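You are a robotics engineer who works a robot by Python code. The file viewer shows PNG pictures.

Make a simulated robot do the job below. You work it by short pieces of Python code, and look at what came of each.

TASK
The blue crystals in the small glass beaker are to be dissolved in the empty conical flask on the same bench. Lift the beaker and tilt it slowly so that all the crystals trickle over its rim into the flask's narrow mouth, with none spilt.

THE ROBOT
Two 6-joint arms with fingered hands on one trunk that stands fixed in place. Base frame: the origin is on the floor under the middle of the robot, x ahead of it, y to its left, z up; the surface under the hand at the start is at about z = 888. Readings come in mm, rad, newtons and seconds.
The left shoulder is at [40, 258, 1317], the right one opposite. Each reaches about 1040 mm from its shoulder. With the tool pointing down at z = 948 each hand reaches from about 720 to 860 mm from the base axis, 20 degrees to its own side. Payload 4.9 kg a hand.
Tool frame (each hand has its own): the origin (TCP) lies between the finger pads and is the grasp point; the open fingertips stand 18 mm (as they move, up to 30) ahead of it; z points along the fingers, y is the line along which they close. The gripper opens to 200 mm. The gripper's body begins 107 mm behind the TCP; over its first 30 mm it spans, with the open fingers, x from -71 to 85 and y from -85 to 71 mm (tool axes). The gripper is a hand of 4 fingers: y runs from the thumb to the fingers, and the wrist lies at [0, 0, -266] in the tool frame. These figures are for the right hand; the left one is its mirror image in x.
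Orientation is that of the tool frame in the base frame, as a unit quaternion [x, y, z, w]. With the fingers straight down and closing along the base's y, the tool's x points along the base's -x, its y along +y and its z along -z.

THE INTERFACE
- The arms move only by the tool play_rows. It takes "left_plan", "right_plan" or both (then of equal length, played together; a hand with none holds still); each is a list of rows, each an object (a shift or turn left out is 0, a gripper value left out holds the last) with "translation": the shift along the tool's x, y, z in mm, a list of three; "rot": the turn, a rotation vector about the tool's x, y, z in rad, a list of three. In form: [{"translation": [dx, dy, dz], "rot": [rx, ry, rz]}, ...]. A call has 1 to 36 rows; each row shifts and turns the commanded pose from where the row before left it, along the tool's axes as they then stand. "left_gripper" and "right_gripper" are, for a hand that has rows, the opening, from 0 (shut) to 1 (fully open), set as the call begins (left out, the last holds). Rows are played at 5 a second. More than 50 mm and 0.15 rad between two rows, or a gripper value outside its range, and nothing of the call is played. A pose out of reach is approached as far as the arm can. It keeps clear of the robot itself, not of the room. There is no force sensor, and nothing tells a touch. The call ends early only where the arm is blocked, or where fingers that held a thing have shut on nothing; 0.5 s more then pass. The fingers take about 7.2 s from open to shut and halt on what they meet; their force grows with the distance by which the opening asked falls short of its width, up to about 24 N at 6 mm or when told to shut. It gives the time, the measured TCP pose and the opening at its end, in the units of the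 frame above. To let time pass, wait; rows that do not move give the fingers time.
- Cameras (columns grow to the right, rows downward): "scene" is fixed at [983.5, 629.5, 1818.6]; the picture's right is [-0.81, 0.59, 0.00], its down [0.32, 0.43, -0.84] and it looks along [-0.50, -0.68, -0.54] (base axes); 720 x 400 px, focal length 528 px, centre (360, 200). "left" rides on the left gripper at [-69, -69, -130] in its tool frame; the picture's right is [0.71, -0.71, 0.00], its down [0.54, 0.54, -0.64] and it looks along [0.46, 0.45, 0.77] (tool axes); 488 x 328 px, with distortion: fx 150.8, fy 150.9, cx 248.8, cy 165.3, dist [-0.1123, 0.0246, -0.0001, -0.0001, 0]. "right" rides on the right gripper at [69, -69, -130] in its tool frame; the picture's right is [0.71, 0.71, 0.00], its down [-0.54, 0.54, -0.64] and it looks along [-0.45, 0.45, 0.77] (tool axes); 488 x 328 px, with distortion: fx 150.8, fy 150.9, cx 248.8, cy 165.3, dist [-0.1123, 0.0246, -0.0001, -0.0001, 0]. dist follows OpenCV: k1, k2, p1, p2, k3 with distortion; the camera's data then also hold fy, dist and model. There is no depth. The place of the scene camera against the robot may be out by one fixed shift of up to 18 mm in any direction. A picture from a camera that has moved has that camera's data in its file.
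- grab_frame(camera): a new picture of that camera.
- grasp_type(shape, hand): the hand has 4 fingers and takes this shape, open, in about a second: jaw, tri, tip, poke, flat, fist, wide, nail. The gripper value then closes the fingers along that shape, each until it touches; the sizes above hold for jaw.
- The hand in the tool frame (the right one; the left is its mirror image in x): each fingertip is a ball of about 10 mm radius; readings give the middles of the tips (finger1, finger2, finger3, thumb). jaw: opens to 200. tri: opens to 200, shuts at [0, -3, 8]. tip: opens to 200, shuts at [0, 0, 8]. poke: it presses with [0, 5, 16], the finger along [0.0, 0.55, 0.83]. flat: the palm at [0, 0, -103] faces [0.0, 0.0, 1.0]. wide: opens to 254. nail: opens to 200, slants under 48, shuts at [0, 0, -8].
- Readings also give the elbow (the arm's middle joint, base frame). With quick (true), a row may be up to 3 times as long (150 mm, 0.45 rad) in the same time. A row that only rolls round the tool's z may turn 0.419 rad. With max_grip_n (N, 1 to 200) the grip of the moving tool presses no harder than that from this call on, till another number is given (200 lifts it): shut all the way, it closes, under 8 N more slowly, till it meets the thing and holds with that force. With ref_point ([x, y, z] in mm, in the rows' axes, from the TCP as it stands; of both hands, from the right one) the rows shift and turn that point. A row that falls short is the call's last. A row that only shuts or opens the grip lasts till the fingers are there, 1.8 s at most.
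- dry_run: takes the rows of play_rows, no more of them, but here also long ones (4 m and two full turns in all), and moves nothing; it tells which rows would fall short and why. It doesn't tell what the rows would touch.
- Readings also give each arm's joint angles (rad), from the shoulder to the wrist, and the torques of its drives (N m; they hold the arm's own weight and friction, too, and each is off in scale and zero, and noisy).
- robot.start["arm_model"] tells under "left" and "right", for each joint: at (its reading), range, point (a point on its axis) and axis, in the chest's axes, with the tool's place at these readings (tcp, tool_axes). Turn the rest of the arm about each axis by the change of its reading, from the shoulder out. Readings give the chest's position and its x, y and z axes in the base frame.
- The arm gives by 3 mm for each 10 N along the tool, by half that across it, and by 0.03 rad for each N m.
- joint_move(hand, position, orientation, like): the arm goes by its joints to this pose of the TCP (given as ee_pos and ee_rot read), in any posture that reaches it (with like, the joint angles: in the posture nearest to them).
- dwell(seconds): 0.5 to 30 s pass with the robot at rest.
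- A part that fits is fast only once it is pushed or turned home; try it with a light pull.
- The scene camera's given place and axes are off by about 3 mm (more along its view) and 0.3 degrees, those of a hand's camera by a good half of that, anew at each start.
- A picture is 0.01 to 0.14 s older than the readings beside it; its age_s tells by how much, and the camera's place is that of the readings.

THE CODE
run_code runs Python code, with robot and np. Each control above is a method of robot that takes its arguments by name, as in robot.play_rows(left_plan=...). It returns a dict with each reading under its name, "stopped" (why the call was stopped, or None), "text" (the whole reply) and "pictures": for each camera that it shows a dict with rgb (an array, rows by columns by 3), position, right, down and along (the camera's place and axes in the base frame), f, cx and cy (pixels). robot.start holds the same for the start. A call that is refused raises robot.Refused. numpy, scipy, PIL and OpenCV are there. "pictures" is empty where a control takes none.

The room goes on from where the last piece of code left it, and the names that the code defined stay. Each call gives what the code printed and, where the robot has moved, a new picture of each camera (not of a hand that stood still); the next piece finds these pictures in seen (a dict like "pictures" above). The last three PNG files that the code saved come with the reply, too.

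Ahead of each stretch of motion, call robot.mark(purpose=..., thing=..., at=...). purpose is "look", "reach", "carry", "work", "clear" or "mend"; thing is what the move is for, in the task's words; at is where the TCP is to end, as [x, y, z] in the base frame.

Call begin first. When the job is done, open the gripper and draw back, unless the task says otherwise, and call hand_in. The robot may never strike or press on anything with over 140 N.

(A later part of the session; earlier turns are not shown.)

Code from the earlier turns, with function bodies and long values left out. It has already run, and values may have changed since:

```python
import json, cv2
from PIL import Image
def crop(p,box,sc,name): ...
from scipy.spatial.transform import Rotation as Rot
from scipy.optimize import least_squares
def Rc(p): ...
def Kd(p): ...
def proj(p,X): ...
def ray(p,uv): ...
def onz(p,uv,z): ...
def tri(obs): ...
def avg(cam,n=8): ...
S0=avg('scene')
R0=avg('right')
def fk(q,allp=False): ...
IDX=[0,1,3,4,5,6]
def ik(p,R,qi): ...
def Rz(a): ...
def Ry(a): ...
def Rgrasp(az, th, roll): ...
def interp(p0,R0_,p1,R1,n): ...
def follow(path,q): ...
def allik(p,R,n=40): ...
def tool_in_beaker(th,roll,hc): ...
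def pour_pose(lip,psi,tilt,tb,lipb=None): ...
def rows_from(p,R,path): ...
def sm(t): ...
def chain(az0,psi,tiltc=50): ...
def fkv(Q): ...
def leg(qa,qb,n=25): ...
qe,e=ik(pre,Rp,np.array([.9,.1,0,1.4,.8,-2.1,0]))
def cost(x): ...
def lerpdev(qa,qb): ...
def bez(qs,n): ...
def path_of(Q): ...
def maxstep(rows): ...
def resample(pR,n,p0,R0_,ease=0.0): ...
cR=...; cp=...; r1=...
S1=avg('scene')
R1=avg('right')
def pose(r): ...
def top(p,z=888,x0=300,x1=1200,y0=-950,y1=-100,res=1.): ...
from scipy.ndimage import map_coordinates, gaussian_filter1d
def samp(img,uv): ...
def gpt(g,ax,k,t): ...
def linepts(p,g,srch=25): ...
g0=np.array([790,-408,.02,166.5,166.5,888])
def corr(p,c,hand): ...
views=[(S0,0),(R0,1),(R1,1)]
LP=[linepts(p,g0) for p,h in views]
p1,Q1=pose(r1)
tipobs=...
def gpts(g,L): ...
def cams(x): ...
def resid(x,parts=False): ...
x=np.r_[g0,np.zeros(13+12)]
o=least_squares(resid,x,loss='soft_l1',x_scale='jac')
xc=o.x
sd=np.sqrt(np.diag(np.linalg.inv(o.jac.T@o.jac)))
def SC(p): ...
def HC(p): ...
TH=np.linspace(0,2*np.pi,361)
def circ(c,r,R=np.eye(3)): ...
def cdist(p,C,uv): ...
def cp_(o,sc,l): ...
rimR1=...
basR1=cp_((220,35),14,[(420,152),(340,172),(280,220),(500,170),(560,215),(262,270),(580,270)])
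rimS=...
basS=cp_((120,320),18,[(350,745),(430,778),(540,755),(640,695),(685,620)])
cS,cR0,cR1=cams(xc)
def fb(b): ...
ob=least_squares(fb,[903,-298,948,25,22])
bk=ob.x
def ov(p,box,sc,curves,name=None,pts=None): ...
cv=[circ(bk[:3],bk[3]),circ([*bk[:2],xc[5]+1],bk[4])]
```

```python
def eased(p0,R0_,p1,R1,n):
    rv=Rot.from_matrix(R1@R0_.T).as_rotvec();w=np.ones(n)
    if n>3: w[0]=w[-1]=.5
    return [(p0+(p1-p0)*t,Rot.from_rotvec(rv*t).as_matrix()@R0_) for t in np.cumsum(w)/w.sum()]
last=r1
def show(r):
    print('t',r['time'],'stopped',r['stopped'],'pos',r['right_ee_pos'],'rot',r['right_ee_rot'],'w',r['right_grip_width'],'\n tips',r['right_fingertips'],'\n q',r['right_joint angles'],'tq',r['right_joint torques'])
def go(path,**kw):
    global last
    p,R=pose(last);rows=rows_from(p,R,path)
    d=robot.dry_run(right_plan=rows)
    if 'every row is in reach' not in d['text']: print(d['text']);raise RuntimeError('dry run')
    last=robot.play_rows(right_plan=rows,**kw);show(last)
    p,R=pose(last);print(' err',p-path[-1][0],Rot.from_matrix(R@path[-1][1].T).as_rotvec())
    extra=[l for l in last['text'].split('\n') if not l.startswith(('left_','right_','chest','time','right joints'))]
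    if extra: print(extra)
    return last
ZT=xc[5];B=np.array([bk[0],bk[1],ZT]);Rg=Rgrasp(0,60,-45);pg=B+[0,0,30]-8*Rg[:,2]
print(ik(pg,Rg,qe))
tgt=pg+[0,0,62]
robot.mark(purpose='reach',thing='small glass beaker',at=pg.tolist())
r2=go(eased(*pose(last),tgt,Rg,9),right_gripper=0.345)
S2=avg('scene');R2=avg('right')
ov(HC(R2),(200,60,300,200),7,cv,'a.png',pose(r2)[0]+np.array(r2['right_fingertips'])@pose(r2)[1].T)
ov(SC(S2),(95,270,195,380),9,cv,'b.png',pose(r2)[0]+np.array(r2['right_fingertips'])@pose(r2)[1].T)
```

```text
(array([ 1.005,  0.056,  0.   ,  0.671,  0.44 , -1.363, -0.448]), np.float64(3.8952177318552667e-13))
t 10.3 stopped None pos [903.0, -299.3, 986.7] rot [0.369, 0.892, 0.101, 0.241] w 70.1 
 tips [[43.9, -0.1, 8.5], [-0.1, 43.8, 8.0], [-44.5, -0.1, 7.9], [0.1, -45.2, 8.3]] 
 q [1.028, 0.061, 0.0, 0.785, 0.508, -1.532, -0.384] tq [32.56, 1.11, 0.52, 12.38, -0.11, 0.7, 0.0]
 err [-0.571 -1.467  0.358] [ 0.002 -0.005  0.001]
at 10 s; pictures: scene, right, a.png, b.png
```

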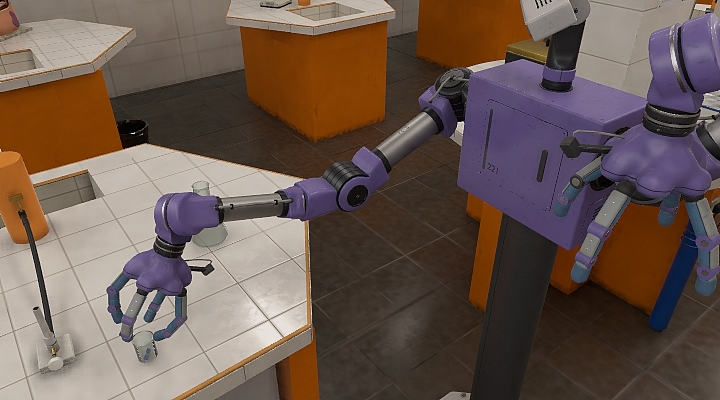

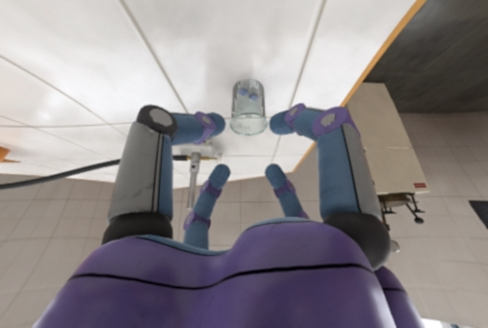

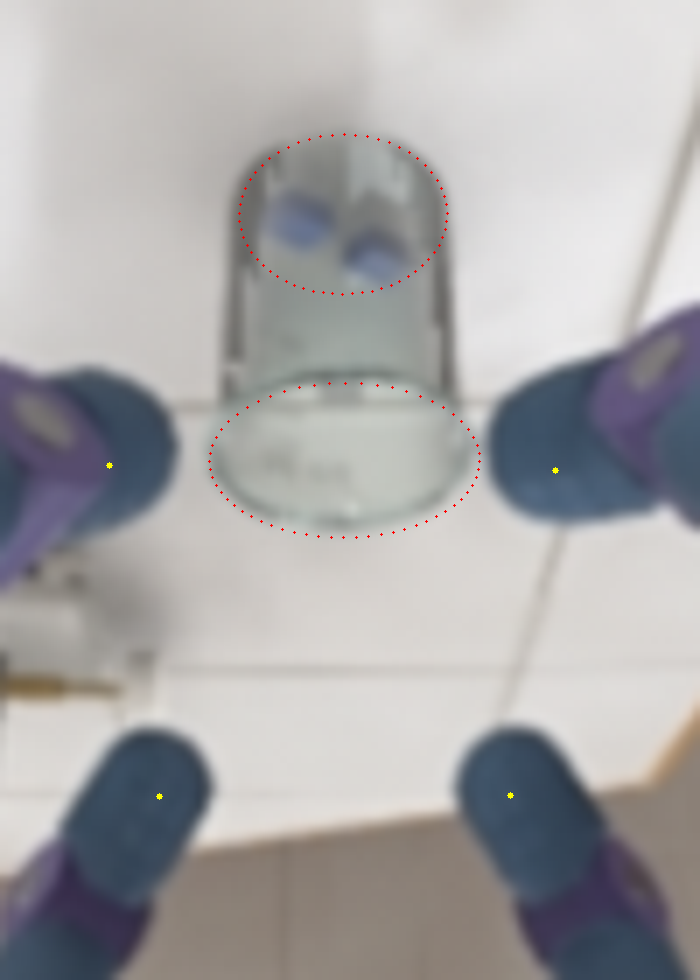

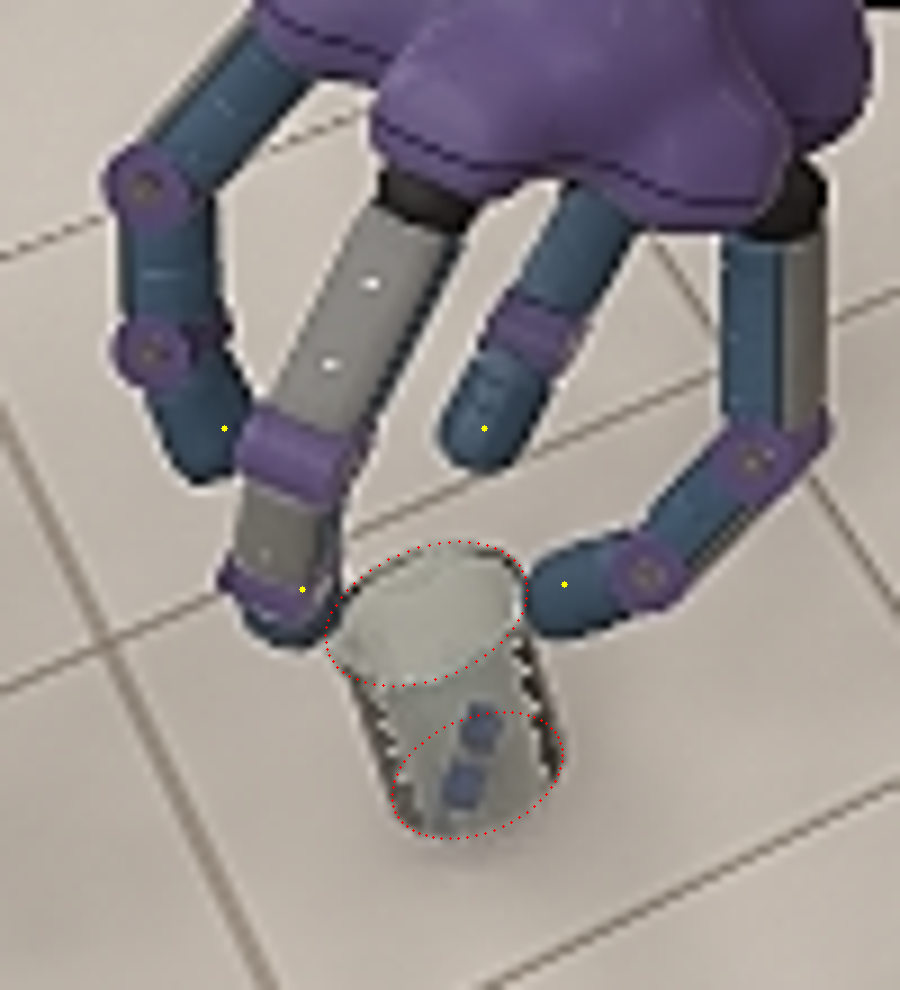

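```python
views.append((R2,1)); LP.append(linepts(HC(R2),xc[:6],10)); print(len(LP[-1]))
p2,Q2=pose(r2); T2=p2+np.array(r2['right_fingertips'])@Q2.T
tipobs+= [(T2[i],np.array([95,270])+np.array(uv)/9) for i,uv in [(0,(565,592)),(1,(288,605)),(2,(205,443)),(3,(480,435))]]
htip=[(T2[i],np.array([200,60])+np.array(uv)/7) for i,uv in [(0,(562,447)),(1,(514,785)),(2,(154,787)),(3,(104,447))]]
rimR2=cp_((200,60),7,[(208,450),(342,372),(478,450),(342,530),(260,513),(430,511),(260,390),(430,392)])
basR2=cp_((200,60),7,[(342,135),(280,150),(405,150),(238,200),(446,200)])
def resid2(z,parts=False):
    x=z[5:];b=z[:5];cs=cams(x);zt=x[5]
    rim=circ(b[:3],b[3]);bas=circ([b[0],b[1],zt+2],b[4])
    e=[cdist(cs[0],rim,rimS)/.5,cdist(cs[2],rim,rimR1)/.4,cdist(cs[3],rim,rimR2)/.4,cdist(cs[0],bas,basS)/.7,cdist(cs[2],bas,basR1)/.7,cdist(cs[3],bas,basR2)/.7,np.concatenate([(proj(cs[3],X)[0]-uv)/1.2 for X,uv in htip])]
    return e if parts else np.r_[resid(x),np.concatenate(e)]
o=least_squares(resid2,np.r_[bk,xc,np.zeros(6)],loss='soft_l1',x_scale='jac',diff_step=None,max_nfev=40)
bk=o.x[:5];xc=o.x[5:];sd=np.sqrt(np.diag(np.linalg.inv(o.jac.T@o.jac)))
print(bk,xc[:6],xc[6:12],xc[12:19],xc[19:],sep='\n');print(sd[:11]);print([a.round(1) for a in resid2(o.x,True)],resid(xc,True)[4].round(1))
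print('tips centre',T2.mean(0))
crop(R2,(220,70,280,145),13,'a.png')
```

```text
49
[ 906.63  -298.154  946.542   22.949   20.059]
[ 805.307 -401.626    0.024  164.442  165.132  888.644]
[15.023 -1.508 -5.187 -0.     0.004  0.003]
[ 0.309  1.816  0.231  0.004 -0.002 -0.002 -0.018]
[ 0.22  -0.403  0.139  0.001 -0.     0.001 -0.405 -0.001 -0.067 -0.     0.001 -0.     0.111  0.708 -0.054 -0.    -0.001 -0.001]
[0.739 0.765 0.801 0.188 0.411 0.62  0.776 0.001 0.236 0.272 0.77 ]
[array([ 0.2,  0.3,  0.5, -0.1,  0.1,  0.2,  0.3,  0.1, -0.3, -1.9]), array([ 0.2,  0.7,  0.3,  0.4, -0.6, -0.5, -0.6,  0. ,  0.3,  0.5,  0.4, -0.3]), array([-0.6,  0.4,  0.4, -0.1, -0.6, -0. , -0.1,  0. ]), array([ 0.4,  0.3, -0.2,  0.3,  0.8]), array([-0.1, -0.1,  0.4, -0.3,  0.1,  0.6,  0.2]), array([-0.9, -0.8, -0.4, -0.3,  0.5]), array([-1.1,  1.1, -0.6, -0.3,  0.7, -0.2,  0.7,  0.6])] [-1.2 -0.4  0.8 -0.2  2.3  1.9 -0.5  1.  -0.4 -0.2  1.8 -1.4  2.6 -1.3  0.4 -0.1]
tips centre [ 906.972 -299.67   979.551]
at 10 s; pictures: a.png
```

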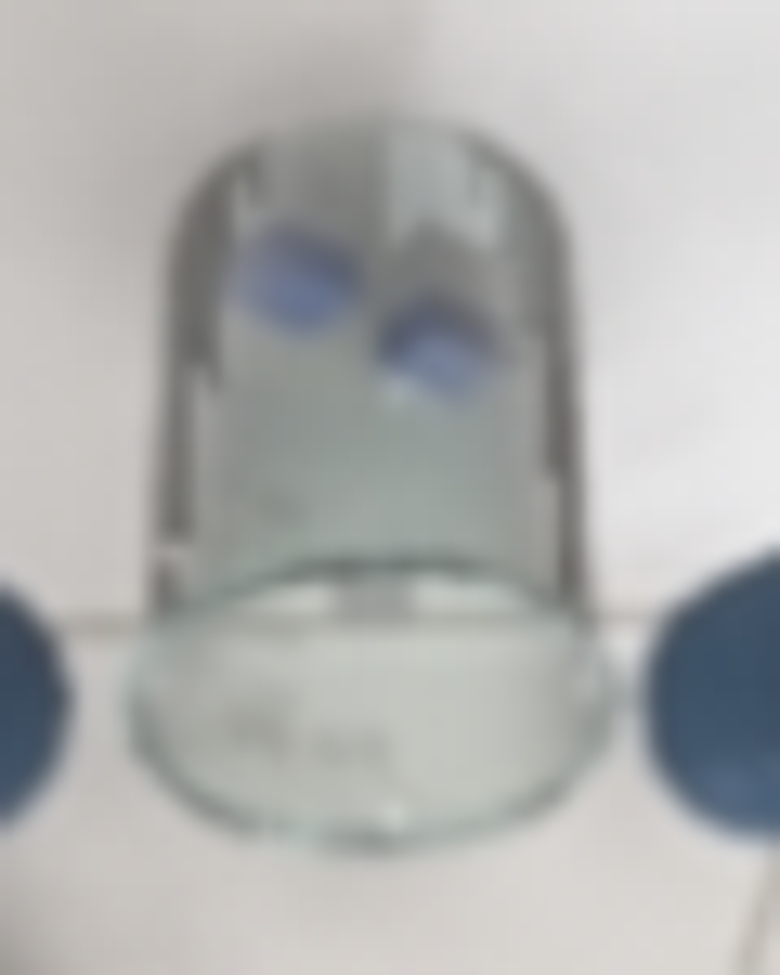

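```python
ZT=xc[5];B=np.array([bk[0],bk[1],ZT]);pg=B+[0,0,30]-8*Rg[:,2]
robot.mark(purpose='reach',thing='small glass beaker',at=pg.tolist())
r3=go(eased(*pose(last),pg,Rg,7))
S3=avg('scene');R3=avg('right')
def tipsW(r): p,R=pose(r); return p+np.array(r['right_fingertips'])@R.T
print(tipsW(r3),tipsW(r3).mean(0),np.linalg.norm((tipsW(r3)-B)[:,:2],axis=1))
cv=[circ(bk[:3],bk[3]),circ([*bk[:2],ZT+2],bk[4])]
ov(HC(R3),(200,90,300,200),9,cv,'a.png',tipsW(r3))
ov(SC(S3),(100,290,200,390),9,cv,'b.png',tipsW(r3))
```

```text
t 12.2 stopped None pos [901.0, -298.3, 925.1] rot [0.368, 0.894, 0.097, 0.238] w 70.1 
 tips [[43.9, -0.1, 8.5], [-0.1, 43.8, 8.0], [-44.5, -0.1, 7.9], [0.1, -45.2, 8.3]] 
 q [1.0, 0.056, 0.0, 0.684, 0.44, -1.375, -0.445] tq [31.98, 0.47, 0.58, 12.88, 0.01, 0.83, -0.08]
 err [-1.63  -0.146 -0.472] [-0.004  0.004  0.003]
[[ 878.111 -267.495  902.151]
 [ 931.813 -267.263  933.449]
 [ 932.28  -329.697  933.957]
 [ 877.426 -330.36   902.115]] [ 904.907 -298.704  917.918] [41.872 39.855 40.656 43.476]
at 12 s; pictures: scene, right, a.png, b.png
```

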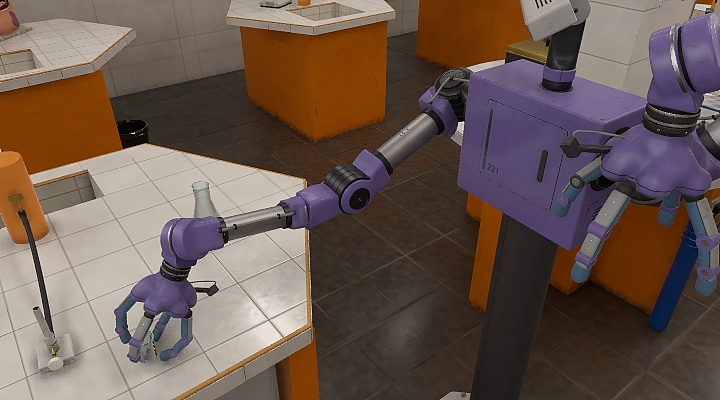

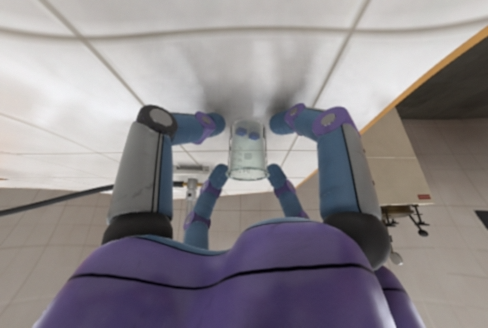

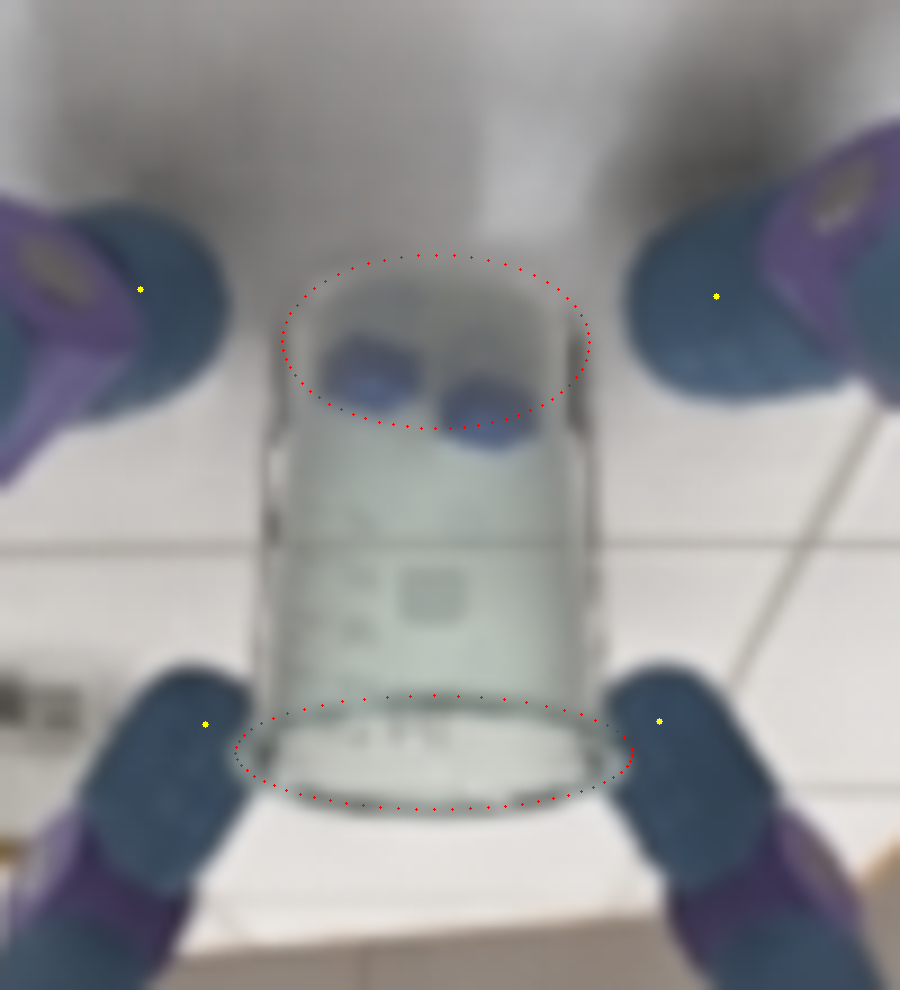

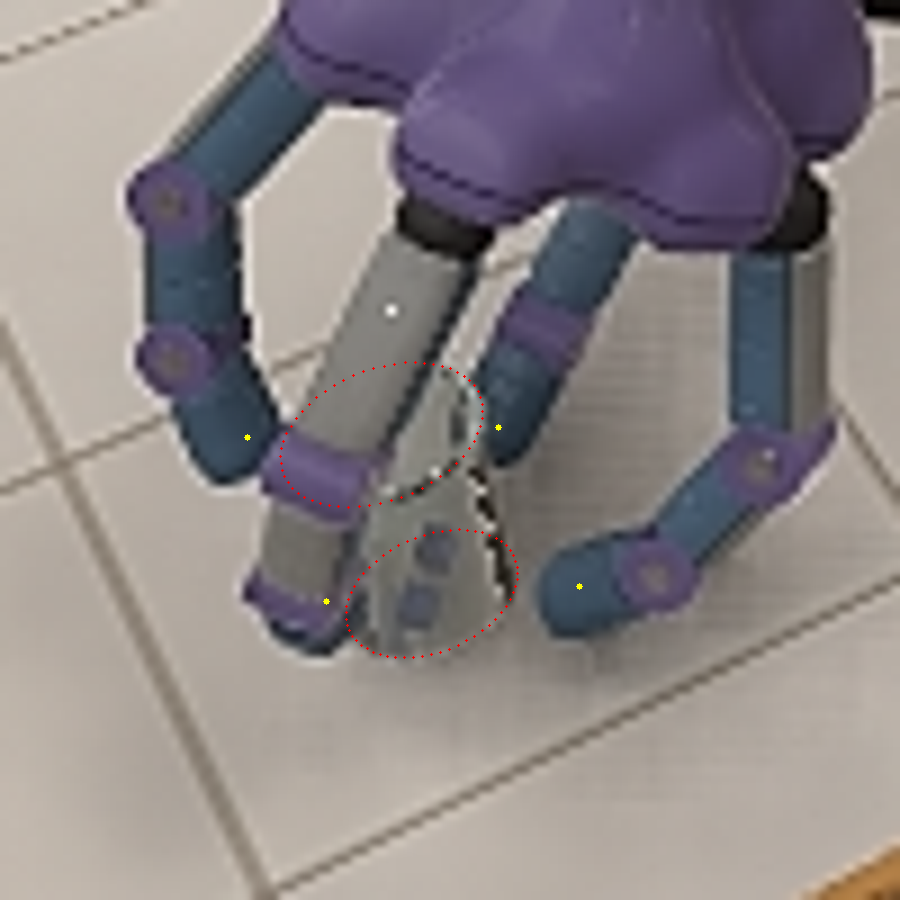

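```python
# keep track of the commanded pose
def compose(cp,cR,pa,Ra,pb,Rb): return cp+cR@Ra.T@(pb-pa),cR@Ra.T@Rb
cp,cR=compose(cp,cR,*pose(r1),tgt,Rg);print(pose(r2)[0]-cp)
cp,cR=compose(cp,cR,*pose(r2),pg,Rg);print(pose(r3)[0]-cp,Rot.from_matrix(pose(r3)[1]@cR.T).as_rotvec())
def go(path,**kw):
    global last,cp,cR
    rows=rows_from(cp,cR,path)
    d=robot.dry_run(right_plan=rows)
    if 'every row is in reach' not in d['text']: print(d['text']);raise RuntimeError('dry run')
    last=robot.play_rows(right_plan=rows,**kw);show(last);cp,cR=path[-1]
    p,R=pose(last);print(' err',p-cp,Rot.from_matrix(R@cR.T).as_rotvec())
    extra=[l for l in last['text'].split('\n') if not l.startswith(('left_','right_','chest','time','right joints'))]
    if extra: print(extra)
    return last
r4=go([(cp,cR)]*8,right_gripper=0.0,max_grip_n=7)
S4=avg('scene');R4=avg('right')
print(tipsW(r4),np.linalg.norm((tipsW(r4)-B)[:,:2],axis=1))
ov(HC(R4),(200,90,300,200),9,cv,'a.png',tipsW(r4))
ov(SC(S4),(100,290,200,390),9,cv,'b.png',tipsW(r4))
```

```text
[ 1.904 -1.625 -0.036]
[ 0.687 -1.673 -0.509] [-0.002 -0.003  0.003]
t 15.4 stopped None pos [901.1, -298.3, 925.5] rot [0.368, 0.894, 0.097, 0.238] w 43.5 
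 tips [[30.5, 0.0, 7.4], [0.0, 29.9, 7.4], [-29.8, -0.8, 7.9], [0.2, -30.5, 7.2]] 
 q [1.0, 0.056, 0.0, 0.684, 0.44, -1.377, -0.445] tq [31.46, 0.62, 0.34, 12.41, -0.15, 0.56, -0.01]
 err [ 0.787 -1.673 -0.109] [-0.002 -0.003  0.003]
[[ 885.983 -276.851  908.283]
 [ 923.055 -277.068  929.493]
 [ 922.895 -319.851  928.91 ]
 [ 885.905 -319.843  908.555]] [29.667 26.729 27.117 29.999]
at 15 s; pictures: scene, right, a.png, b.png
```

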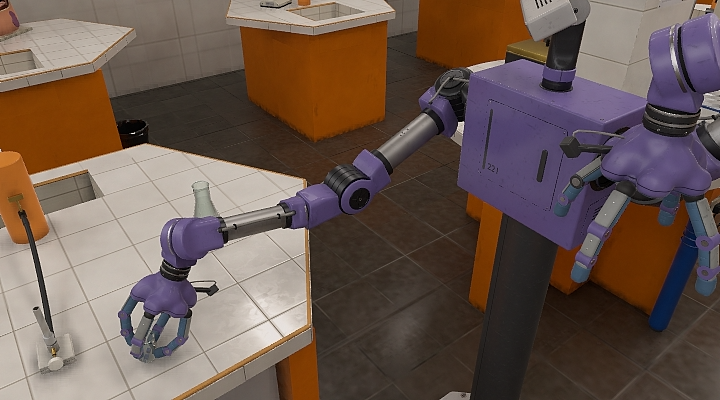

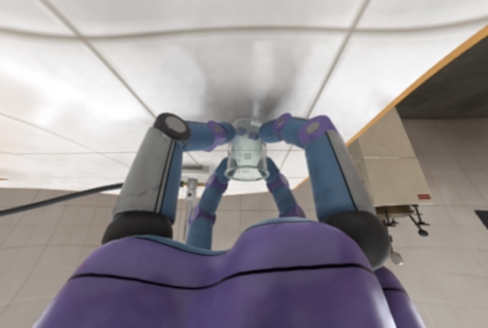

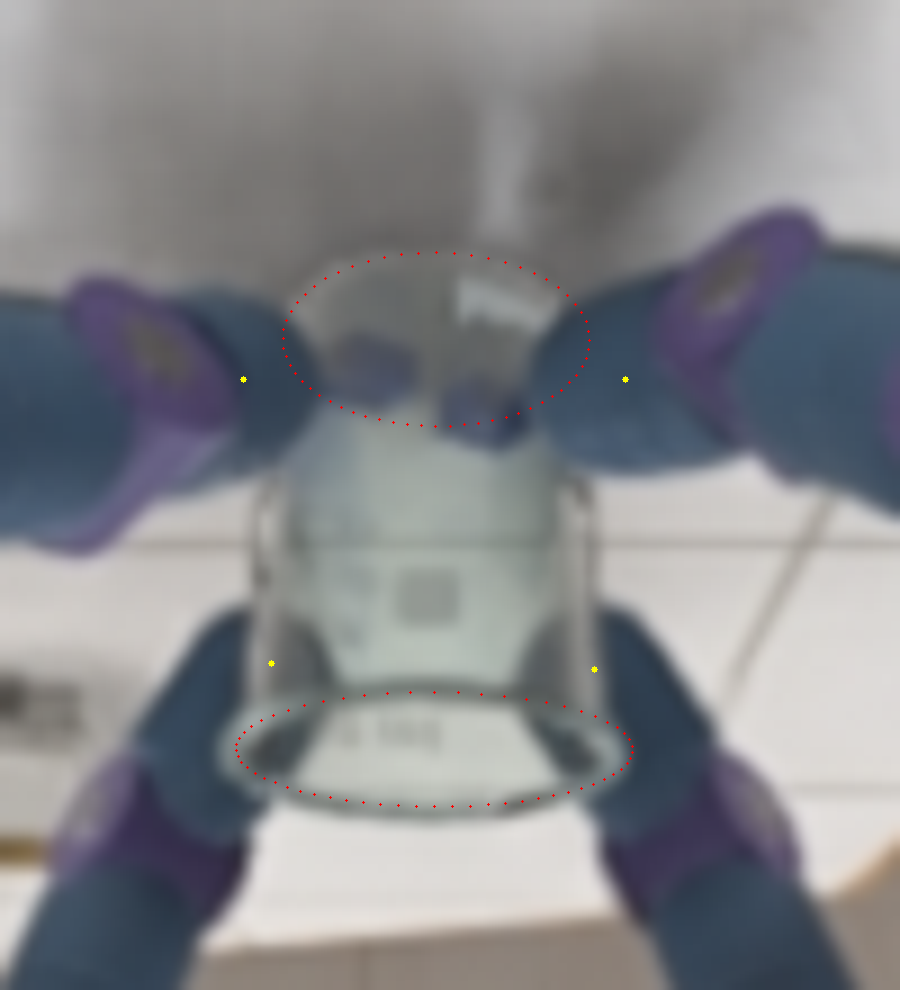

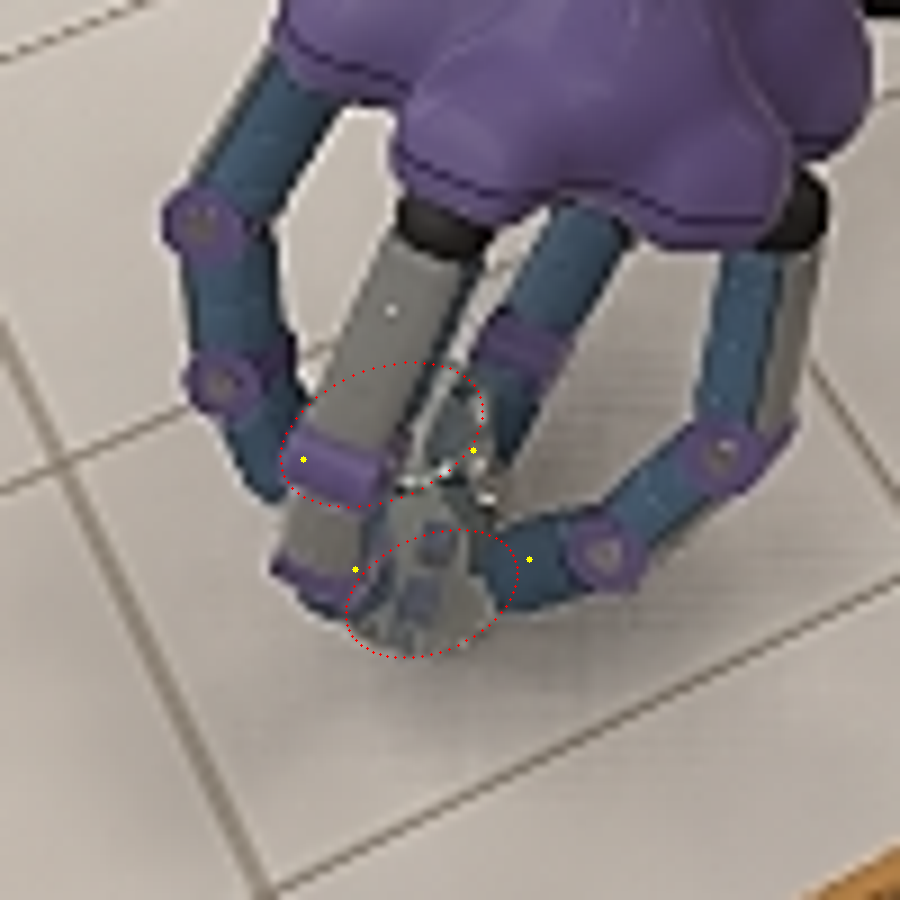

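```python
cpg,cRg=cp.copy(),cR.copy()
t1=cp+[-10,0,100]
robot.mark(purpose='carry',thing='small glass beaker',at=t1.tolist())
r5=go(eased(cp,cR,t1,cR,8))
S5=avg('scene');R5=avg('right')
def moved_curves(cvs,ra,rb):
    pa,Ra=pose(ra);pb,Rb=pose(rb); return [(C-pa)@Ra@Rb.T+pb for C in cvs]
c5=moved_curves(cv,r4,r5)
ov(HC(R5),(215,110,285,190),13,c5,'a.png',tipsW(r5))
ov(SC(S5),(90,255,190,355),9,c5,'b.png',tipsW(r5))
```

```text
t 17.5 stopped None pos [891.6, -297.1, 1024.8] rot [0.368, 0.894, 0.097, 0.238] w 43.5 
 tips [[30.5, 0.0, 7.4], [0.0, 29.9, 7.4], [-29.8, -0.8, 7.9], [0.2, -30.5, 7.2]] 
 q [1.023, 0.059, 0.0, 0.895, 0.557, -1.677, -0.319] tq [32.77, 0.57, 0.44, 12.37, -0.11, 0.78, -0.03]
 err [ 1.287 -0.473 -0.809] [-0.002 -0.003  0.003]
at 18 s; pictures: scene, right, a.png, b.png
```

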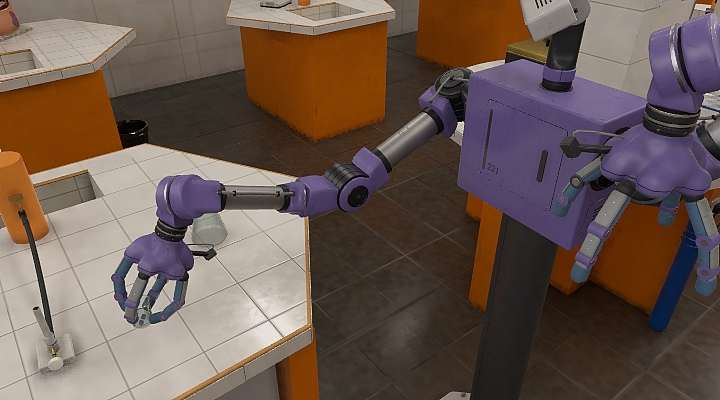

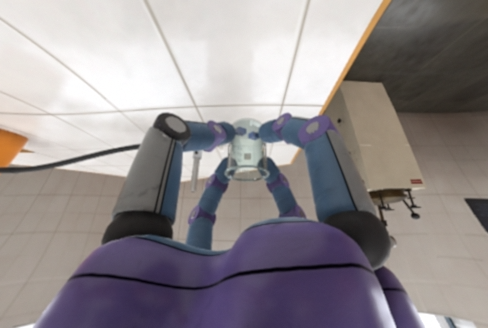

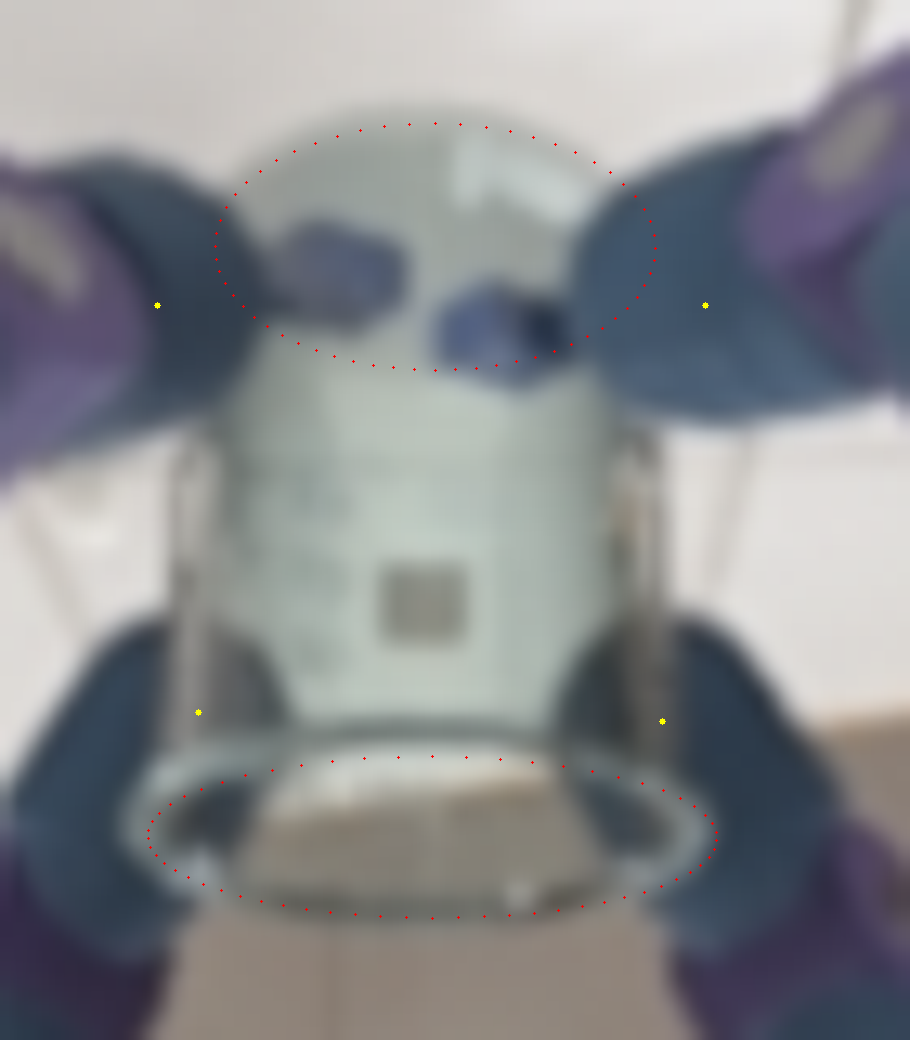

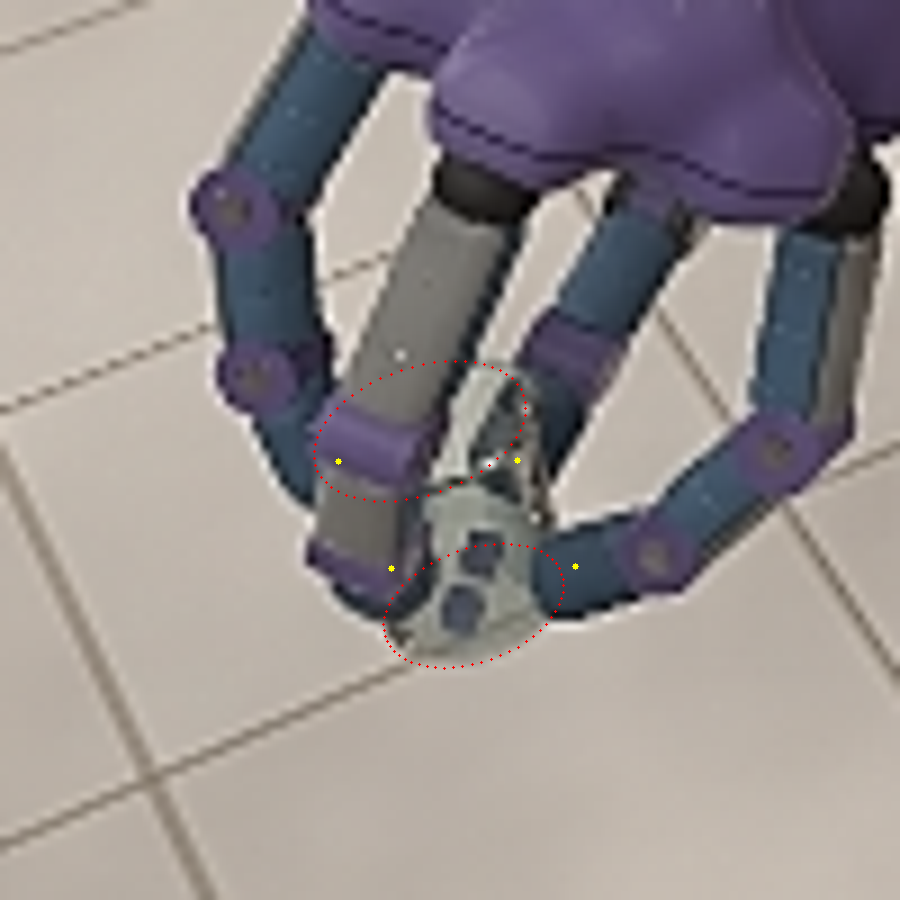

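```python
def to_tool(p,r):
    P,R=pose(r);q=dict(p);q['position']=R.T@(p['position']-P)
    for k in('right','down','along'): q[k]=R.T@p[k]
    return q
cT=to_tool(HC(R5),r5)
p4,Q4=pose(r4)
Rb0=Q4.T;pb0=Q4.T@(B+[0,0,30]-p4)
def bpose(v):
    Rb=Rb0@Rot.from_rotvec([v[3],v[4],0]).as_matrix();return pb0+Rb0@v[:3]-Rb@[0,0,30],Rb
rim5=cp_((215,110),13,[(120,825),(718,830),(420,716),(420,925),(200,745),(640,750),(210,895),(630,897),(300,722),(540,724),(300,917),(540,917)])
bas5=cp_((215,110),13,[(420,103),(320,118),(520,120),(240,165),(600,170)])
def fin(v):
    pb,Rb=bpose(v)
    return np.r_[(cdist(cT,circ(pb+Rb@[0,0,57.5],22.2,Rb),rim5)-1.0)/.4,(cdist(cT,circ(pb+Rb@[0,0,2],20.3,Rb),bas5)-.5)/.6,(v[0]+2)/1]
oi=least_squares(fin,np.zeros(5));print(oi.x,np.degrees(oi.x[3:]),oi.fun.round(1))
pbT,RbT=bpose(oi.x)
tb=(RbT.T@(-pbT),RbT.T);print(tb)
HB=58.;RB=22.
# flask fit
cs=cams(xc)
fS=cp_((185,172),28,[(175,395),(240,315),(300,283),(400,252),(540,252),(630,282),(675,330),(645,430),(540,485),(450,505),(300,505),(205,450)])
crop(R0,(168,104,214,156),18,'a.png')
print(tri([(cs[0],(185+425/28,172+378/28)),(cs[1],(140+256/6,80+383/6))]))
# knuckles from the scene view, in the finger's plane
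def in_plane(cam,uv,r,nrm):
    P,R=pose(r);o=R.T@(cam['position']-P);d=R.T@ray(cam,uv);return o-d*(o@nrm)/(d@nrm)
for uv in [(570,575),(655,553),(775,455),(810,190),(255,378),(232,208)]: print(in_plane(SC(S5),np.array([90,255])+np.array(uv)/9,r5,np.array([0,1.,0])))
```

```text
[-1.658 -1.183  0.029 -0.002 -0.047] [-0.128 -2.665] [ 1.1  1.4 -0.4 -0.5  0.4  0.1 -0.3  0.   0.  -0.  -0.3 -0.4  0.1 -0.  -0.3 -0.8 -1.3  0.3]
(array([-3.55 ,  1.021, 37.002]), array([[-0.632,  0.627,  0.456],
       [ 0.704,  0.71 ,  0.   ],
       [-0.323,  0.321, -0.89 ]]))
(array([ 620.983, -636.497, 1066.502]), [0.742015130651452, 0.7420151306513892])
[30.057  0.     9.931]
[46.726  0.    -4.276]
[ 64.52    0.    -39.928]
[  50.178    0.    -104.727]
[-54.492   0.     -3.729]
[-72.631   0.    -41.331]
at 18 s; pictures: a.png
```

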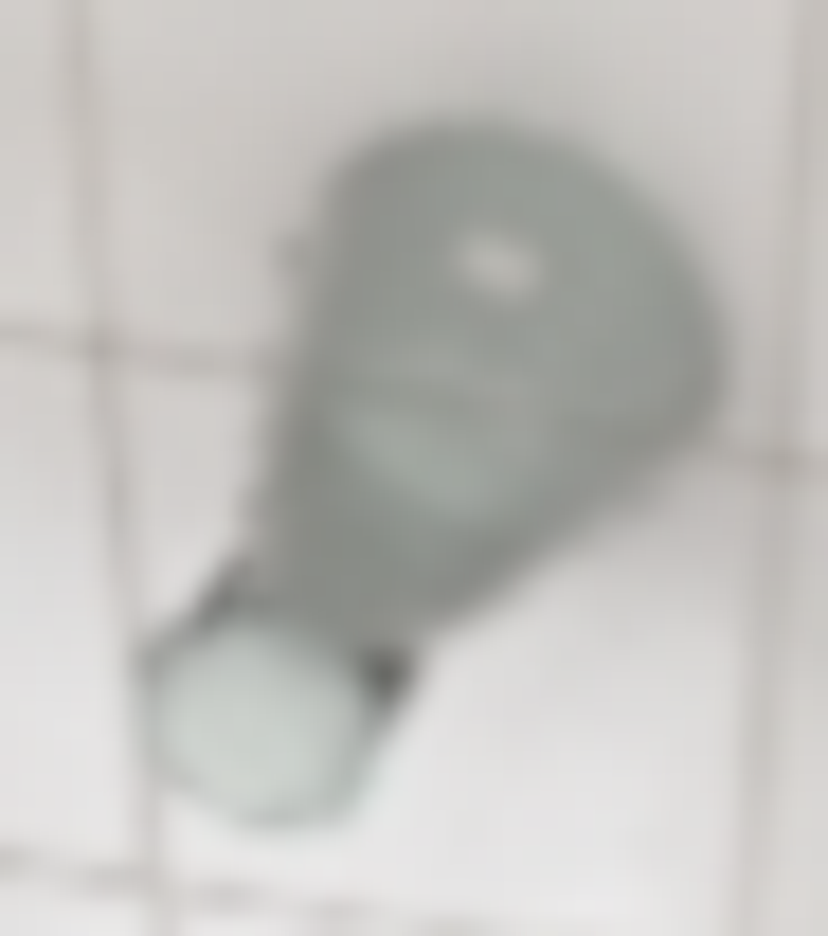

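```python
F=np.array([621,-636.5,1066.5])
ch=[(30,8,10.5),(50,-4,13),(68.5,-40.5,15),(53,-105,15)]
sp=[]
for a in range(4):
    u=np.array([np.cos(a*np.pi/2),np.sin(a*np.pi/2)])
    for A_,B_ in zip(ch[:-1],ch[1:]):
        for t in np.linspace(0,1,10):
            v=np.array(A_)*(1-t)+np.array(B_)*t;sp.append([*(u*v[0]),v[1],v[2]])
    sp.append([*(u*50),-125,25])
sp.append([69,-69,-135,25]);sp=np.array(sp)
prof=np.array([(r_,1) for r_ in np.linspace(0,23.5,48)]+[(23.5,-z) for z in np.linspace(-1,5,8)]+[(21.5,-z) for z in np.linspace(5,38,30)]+[(21.5+30*t,-38-130*t) for t in np.linspace(0,1,80)])
def fdist(P):
    rz=np.c_[np.linalg.norm(P[:,:2]-F[:2],axis=1),P[:,2]-F[2]]
    d=np.linalg.norm(rz[:,None]-prof[None],axis=2).min(1)
    ins=(rz[:,1]<1)&(rz[:,0]<np.interp(-rz[:,1],[0,38,168],[21.5,21.5,51.5]))
    return np.where(ins,-d,d)
def clear(p,R):
    bp=np.vstack([circ(pbT+RbT@[0,0,h],r_,RbT)[::6] for h,r_ in [(0,21),(15,21),(30,21),(35,21),(40,21),(45,21),(50,21),(57.5,23.2)]])
    return (fdist(p+sp[:,:3]@R.T)-sp[:,3]).min().round(1),fdist(p+bp@R.T).min().round(1)
PSI=115;dP=Rz(PSI)[:,0]
for off,h in [(8,6),(8,9),(8,12)]:
    print(off,h,[(t,*map(float,clear(*pour_pose(F-off*dP+[0,0,h],PSI,t,tb)))) for t in (70,80,90,100,110,120,130,140,150)])
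```

```text
8 6 [(70, -3.1, 1.5), (80, -2.6, 3.7), (90, -2.1, 3.8), (100, -1.6, 3.9), (110, -1.2, 4.0), (120, -0.7, 4.2), (130, -0.4, 4.4), (140, -0.1, 4.6), (150, 0.2, 4.8)]
8 9 [(70, -2.3, 3.3), (80, -1.5, 6.3), (90, -0.9, 6.8), (100, -0.4, 6.9), (110, -0.0, 7.0), (120, 0.1, 7.2), (130, 0.2, 7.4), (140, 0.4, 7.6), (150, 0.7, 7.8)]
8 12 [(70, -0.7, 6.0), (80, 0.1, 9.2), (90, 0.6, 9.8), (100, 1.0, 9.9), (110, 1.1, 10.0), (120, 1.1, 10.2), (130, 1.0, 10.4), (140, 1.0, 10.6), (150, 1.2, 10.8)]
at 18 s; pictures: none, as the robot has not moved
```

```python
for off,h in [(13,12),(13,15),(13,18),(15,12),(15,15),(15,18)]:
    print(off,h,[(t,float(clear(*pour_pose(F-off*dP+[0,0,h],PSI,t,tb,np.array([RB,1,HB])))[0])) for t in (70,80,90,100,110,120,130,140,150)])
LIPB=np.array([RB,1,HB])
def beaker_state(p,R):
    Rb=R@RbT;pb=p+R@pbT;return pb+Rb@LIPB,Rb
lip0,Rb_0=beaker_state(cp,cR);e0=Rot.from_matrix(Rb_0).as_euler('ZYX',degrees=True);print(lip0,e0)
def carry(t,lipE,tiltE):
    l=lip0+(lipE-lip0)*t;l[2]=lip0[2]+(lipE[2]-lip0[2])*(1-(1-t)**3)+25*np.sin(np.pi*t)
    Rb=Rot.from_euler('ZYX',[e0[0]+(PSI-e0[0])*t,e0[1]+(tiltE-e0[1])*t**2.2,e0[2]*(1-t)],degrees=True).as_matrix()
    return l-Rb@LIPB+Rb@tb[0],Rb@tb[1]
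lipE=F-22*dP+[0,0,55]
w=np.ones(36);w[[0,-1]]=.3;w[[1,-2]]=.6;w[[2,-3]]=.85;w*=np.linspace(1.35,.65,36);ts=np.cumsum(w)/w.sum()
pathC=[carry(t,lipE,55) for t in ts]
qs,es=follow(pathC,np.array(last['right_joint angles']))
for (p,R),q,e in list(zip(pathC,qs,es))[1::2]: print(p.round(0),q[IDX].round(2),round(e,1),clear(p,R))
rows=rows_from(cp,cR,pathC);print(maxstep(rows),robot.dry_run(right_plan=rows)['text'])
full=pathC[1::2]+[pour_pose(F-14*dP+[0,0,16],PSI,t,tb,LIPB) for t in range(70,151,5)]
print(robot.dry_run(right_plan=rows_from(cp,cR,full))['text'])
```

```text
13 12 [(70, 2.0), (80, 2.6), (90, 3.0), (100, 3.0), (110, 2.8), (120, 2.7), (130, 2.8), (140, 3.0), (150, 3.3)]
13 15 [(70, 3.6), (80, 4.2), (90, 4.5), (100, 4.5), (110, 4.1), (120, 3.7), (130, 3.4), (140, 3.5), (150, 3.7)]
13 18 [(70, 5.6), (80, 6.0), (90, 6.3), (100, 6.3), (110, 5.7), (120, 4.9), (130, 4.4), (140, 4.2), (150, 4.3)]
15 12 [(70, 2.9), (80, 3.3), (90, 3.5), (100, 3.4), (110, 3.2), (120, 3.1), (130, 3.2), (140, 3.5), (150, 4.0)]
15 15 [(70, 4.4), (80, 4.8), (90, 5.0), (100, 4.8), (110, 4.4), (120, 3.9), (130, 3.8), (140, 3.9), (150, 4.2)]
15 18 [(70, 6.3), (80, 6.6), (90, 6.9), (100, 6.6), (110, 5.8), (120, 5.1), (130, 4.6), (140, 4.5), (150, 4.7)]
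[ 914.921 -296.72  1047.705] [-0.164 -2.506  0.004]
[ 880. -311. 1036.] [ 1.    0.1   0.96  0.66 -1.75 -0.37] 0.0 (np.float64(286.1), np.float64(359.7))
[ 860. -341. 1055.] [ 0.99  0.18  1.03  0.86 -1.87 -0.48] 0.0 (np.float64(236.9), np.float64(330.0))
[ 839. -371. 1073.] [ 1.    0.27  1.05  1.05 -1.98 -0.59] 0.0 (np.float64(191.6), np.float64(298.1))
[ 820. -401. 1088.] [ 1.03  0.34  1.02  1.21 -2.1  -0.69] 0.0 (np.float64(156.7), np.float64(266.3))
[ 801. -430. 1100.] [ 1.08  0.39  0.96  1.33 -2.21 -0.79] 0.0 (np.float64(134.8), np.float64(231.2))
[ 784. -458. 1110.] [ 1.14  0.43  0.87  1.41 -2.33 -0.89] 0.0 (np.float64(126.6), np.float64(197.5))
[ 767. -485. 1117.] [ 1.21  0.45  0.78  1.44 -2.43 -1.  ] 0.0 (np.float64(129.8), np.float64(165.7))
[ 751. -510. 1123.] [ 1.27  0.47  0.69  1.43 -2.51 -1.12] 0.0 (np.float64(108.5), np.float64(135.9))
[ 737. -535. 1127.] [ 1.31  0.48  0.63  1.39 -2.56 -1.25] 0.0 (np.float64(88.1), np.float64(108.8))
[ 723. -558. 1129.] [ 1.33  0.48  0.6   1.34 -2.61 -1.38] 0.0 (np.float64(70.0), np.float64(84.8))
[ 711. -579. 1131.] [ 1.32  0.49  0.64  1.31 -2.66 -1.48] 0.0 (np.float64(59.9), np.float64(64.5))
[ 699. -600. 1132.] [ 1.27  0.51  0.72  1.3  -2.72 -1.56] 0.0 (np.float64(55.4), np.float64(48.4))
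[ 688. -619. 1132.] [ 1.2   0.52  0.83  1.3  -2.75 -1.65] 0.0 (np.float64(52.4), np.float64(37.1))
[ 677. -636. 1132.] [ 1.13  0.55  0.96  1.27 -2.75 -1.76] 0.0 (np.float64(43.2), np.float64(31.5))
[ 667. -652. 1131.] [ 1.04  0.58  1.09  1.23 -2.7  -1.89] 0.0 (np.float64(39.8), np.float64(32.2))
[ 657. -667. 1131.] [ 0.94  0.63  1.22  1.19 -2.61 -2.03] 0.0 (np.float64(37.9), np.float64(37.9))
[ 648. -680. 1131.] [ 0.85  0.68  1.33  1.15 -2.51 -2.15] 0.0 (np.float64(38.0), np.float64(42.5))
[ 644. -685. 1130.] [ 0.8   0.71  1.38  1.14 -2.46 -2.21] 0.0 (np.float64(39.2), np.float64(44.6))
(np.float64(21.57410102535527), np.float64(0.0775379569886658)) every row is in reach
right fingertips at the last pose, as now bent (base frame): [[636.0, -715.0, 1133.0], [620.0, -681.0, 1113.0], [659.0, -663.0, 1113.0], [675.0, -697.0, 1134.0]]
every row is in reach
right fingertips at the last pose, as now bent (base frame): [[602.0, -643.0, 1134.0], [612.0, -664.0, 1099.0], [651.0, -646.0, 1099.0], [641.0, -624.0, 1134.0]]
at 18 s; pictures: scene
```

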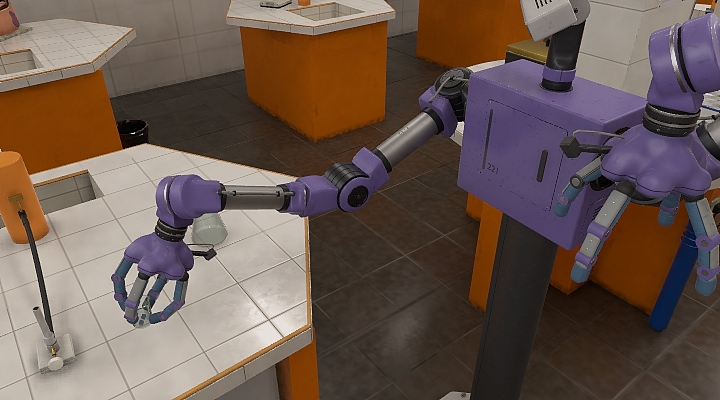

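```python
robot.mark(purpose='carry',thing='small glass beaker to the conical flask',at=pathC[-1][0].tolist())
r6=go(pathC)
S6=avg('scene');R6=avg('right')
def curves(r):
    p,R=pose(r);Rb=R@RbT;pb=p+R@pbT
    return [circ(pb+Rb@[0,0,57.5],23,Rb),circ(pb+Rb@[0,0,2],20.5,Rb),circ(F,23.5)]
ov(HC(R6),(195,110,305,230),9,curves(r6),'a.png')
ov(SC(S6),(150,110,250,220),9,curves(r6),'b.png',tipsW(r6))
```

```text
t 25.2 stopped None pos [644.5, -685.9, 1130.9] rot [-0.559, 0.793, -0.237, -0.041] w 43.3 
 tips [[30.5, 0.0, 7.4], [0.0, 29.9, 7.4], [-29.8, -0.3, 8.2], [0.2, -30.5, 7.2]] 
 q [0.81, 0.71, 0.0, 1.372, 1.131, -2.452, -2.217] tq [24.15, 11.87, 0.53, 9.28, -0.6, 0.03, -0.01]
 err [ 0.759 -0.581  0.515] [ 0.002 -0.001  0.003]
at 25 s; pictures: scene, right, a.png, b.png
```

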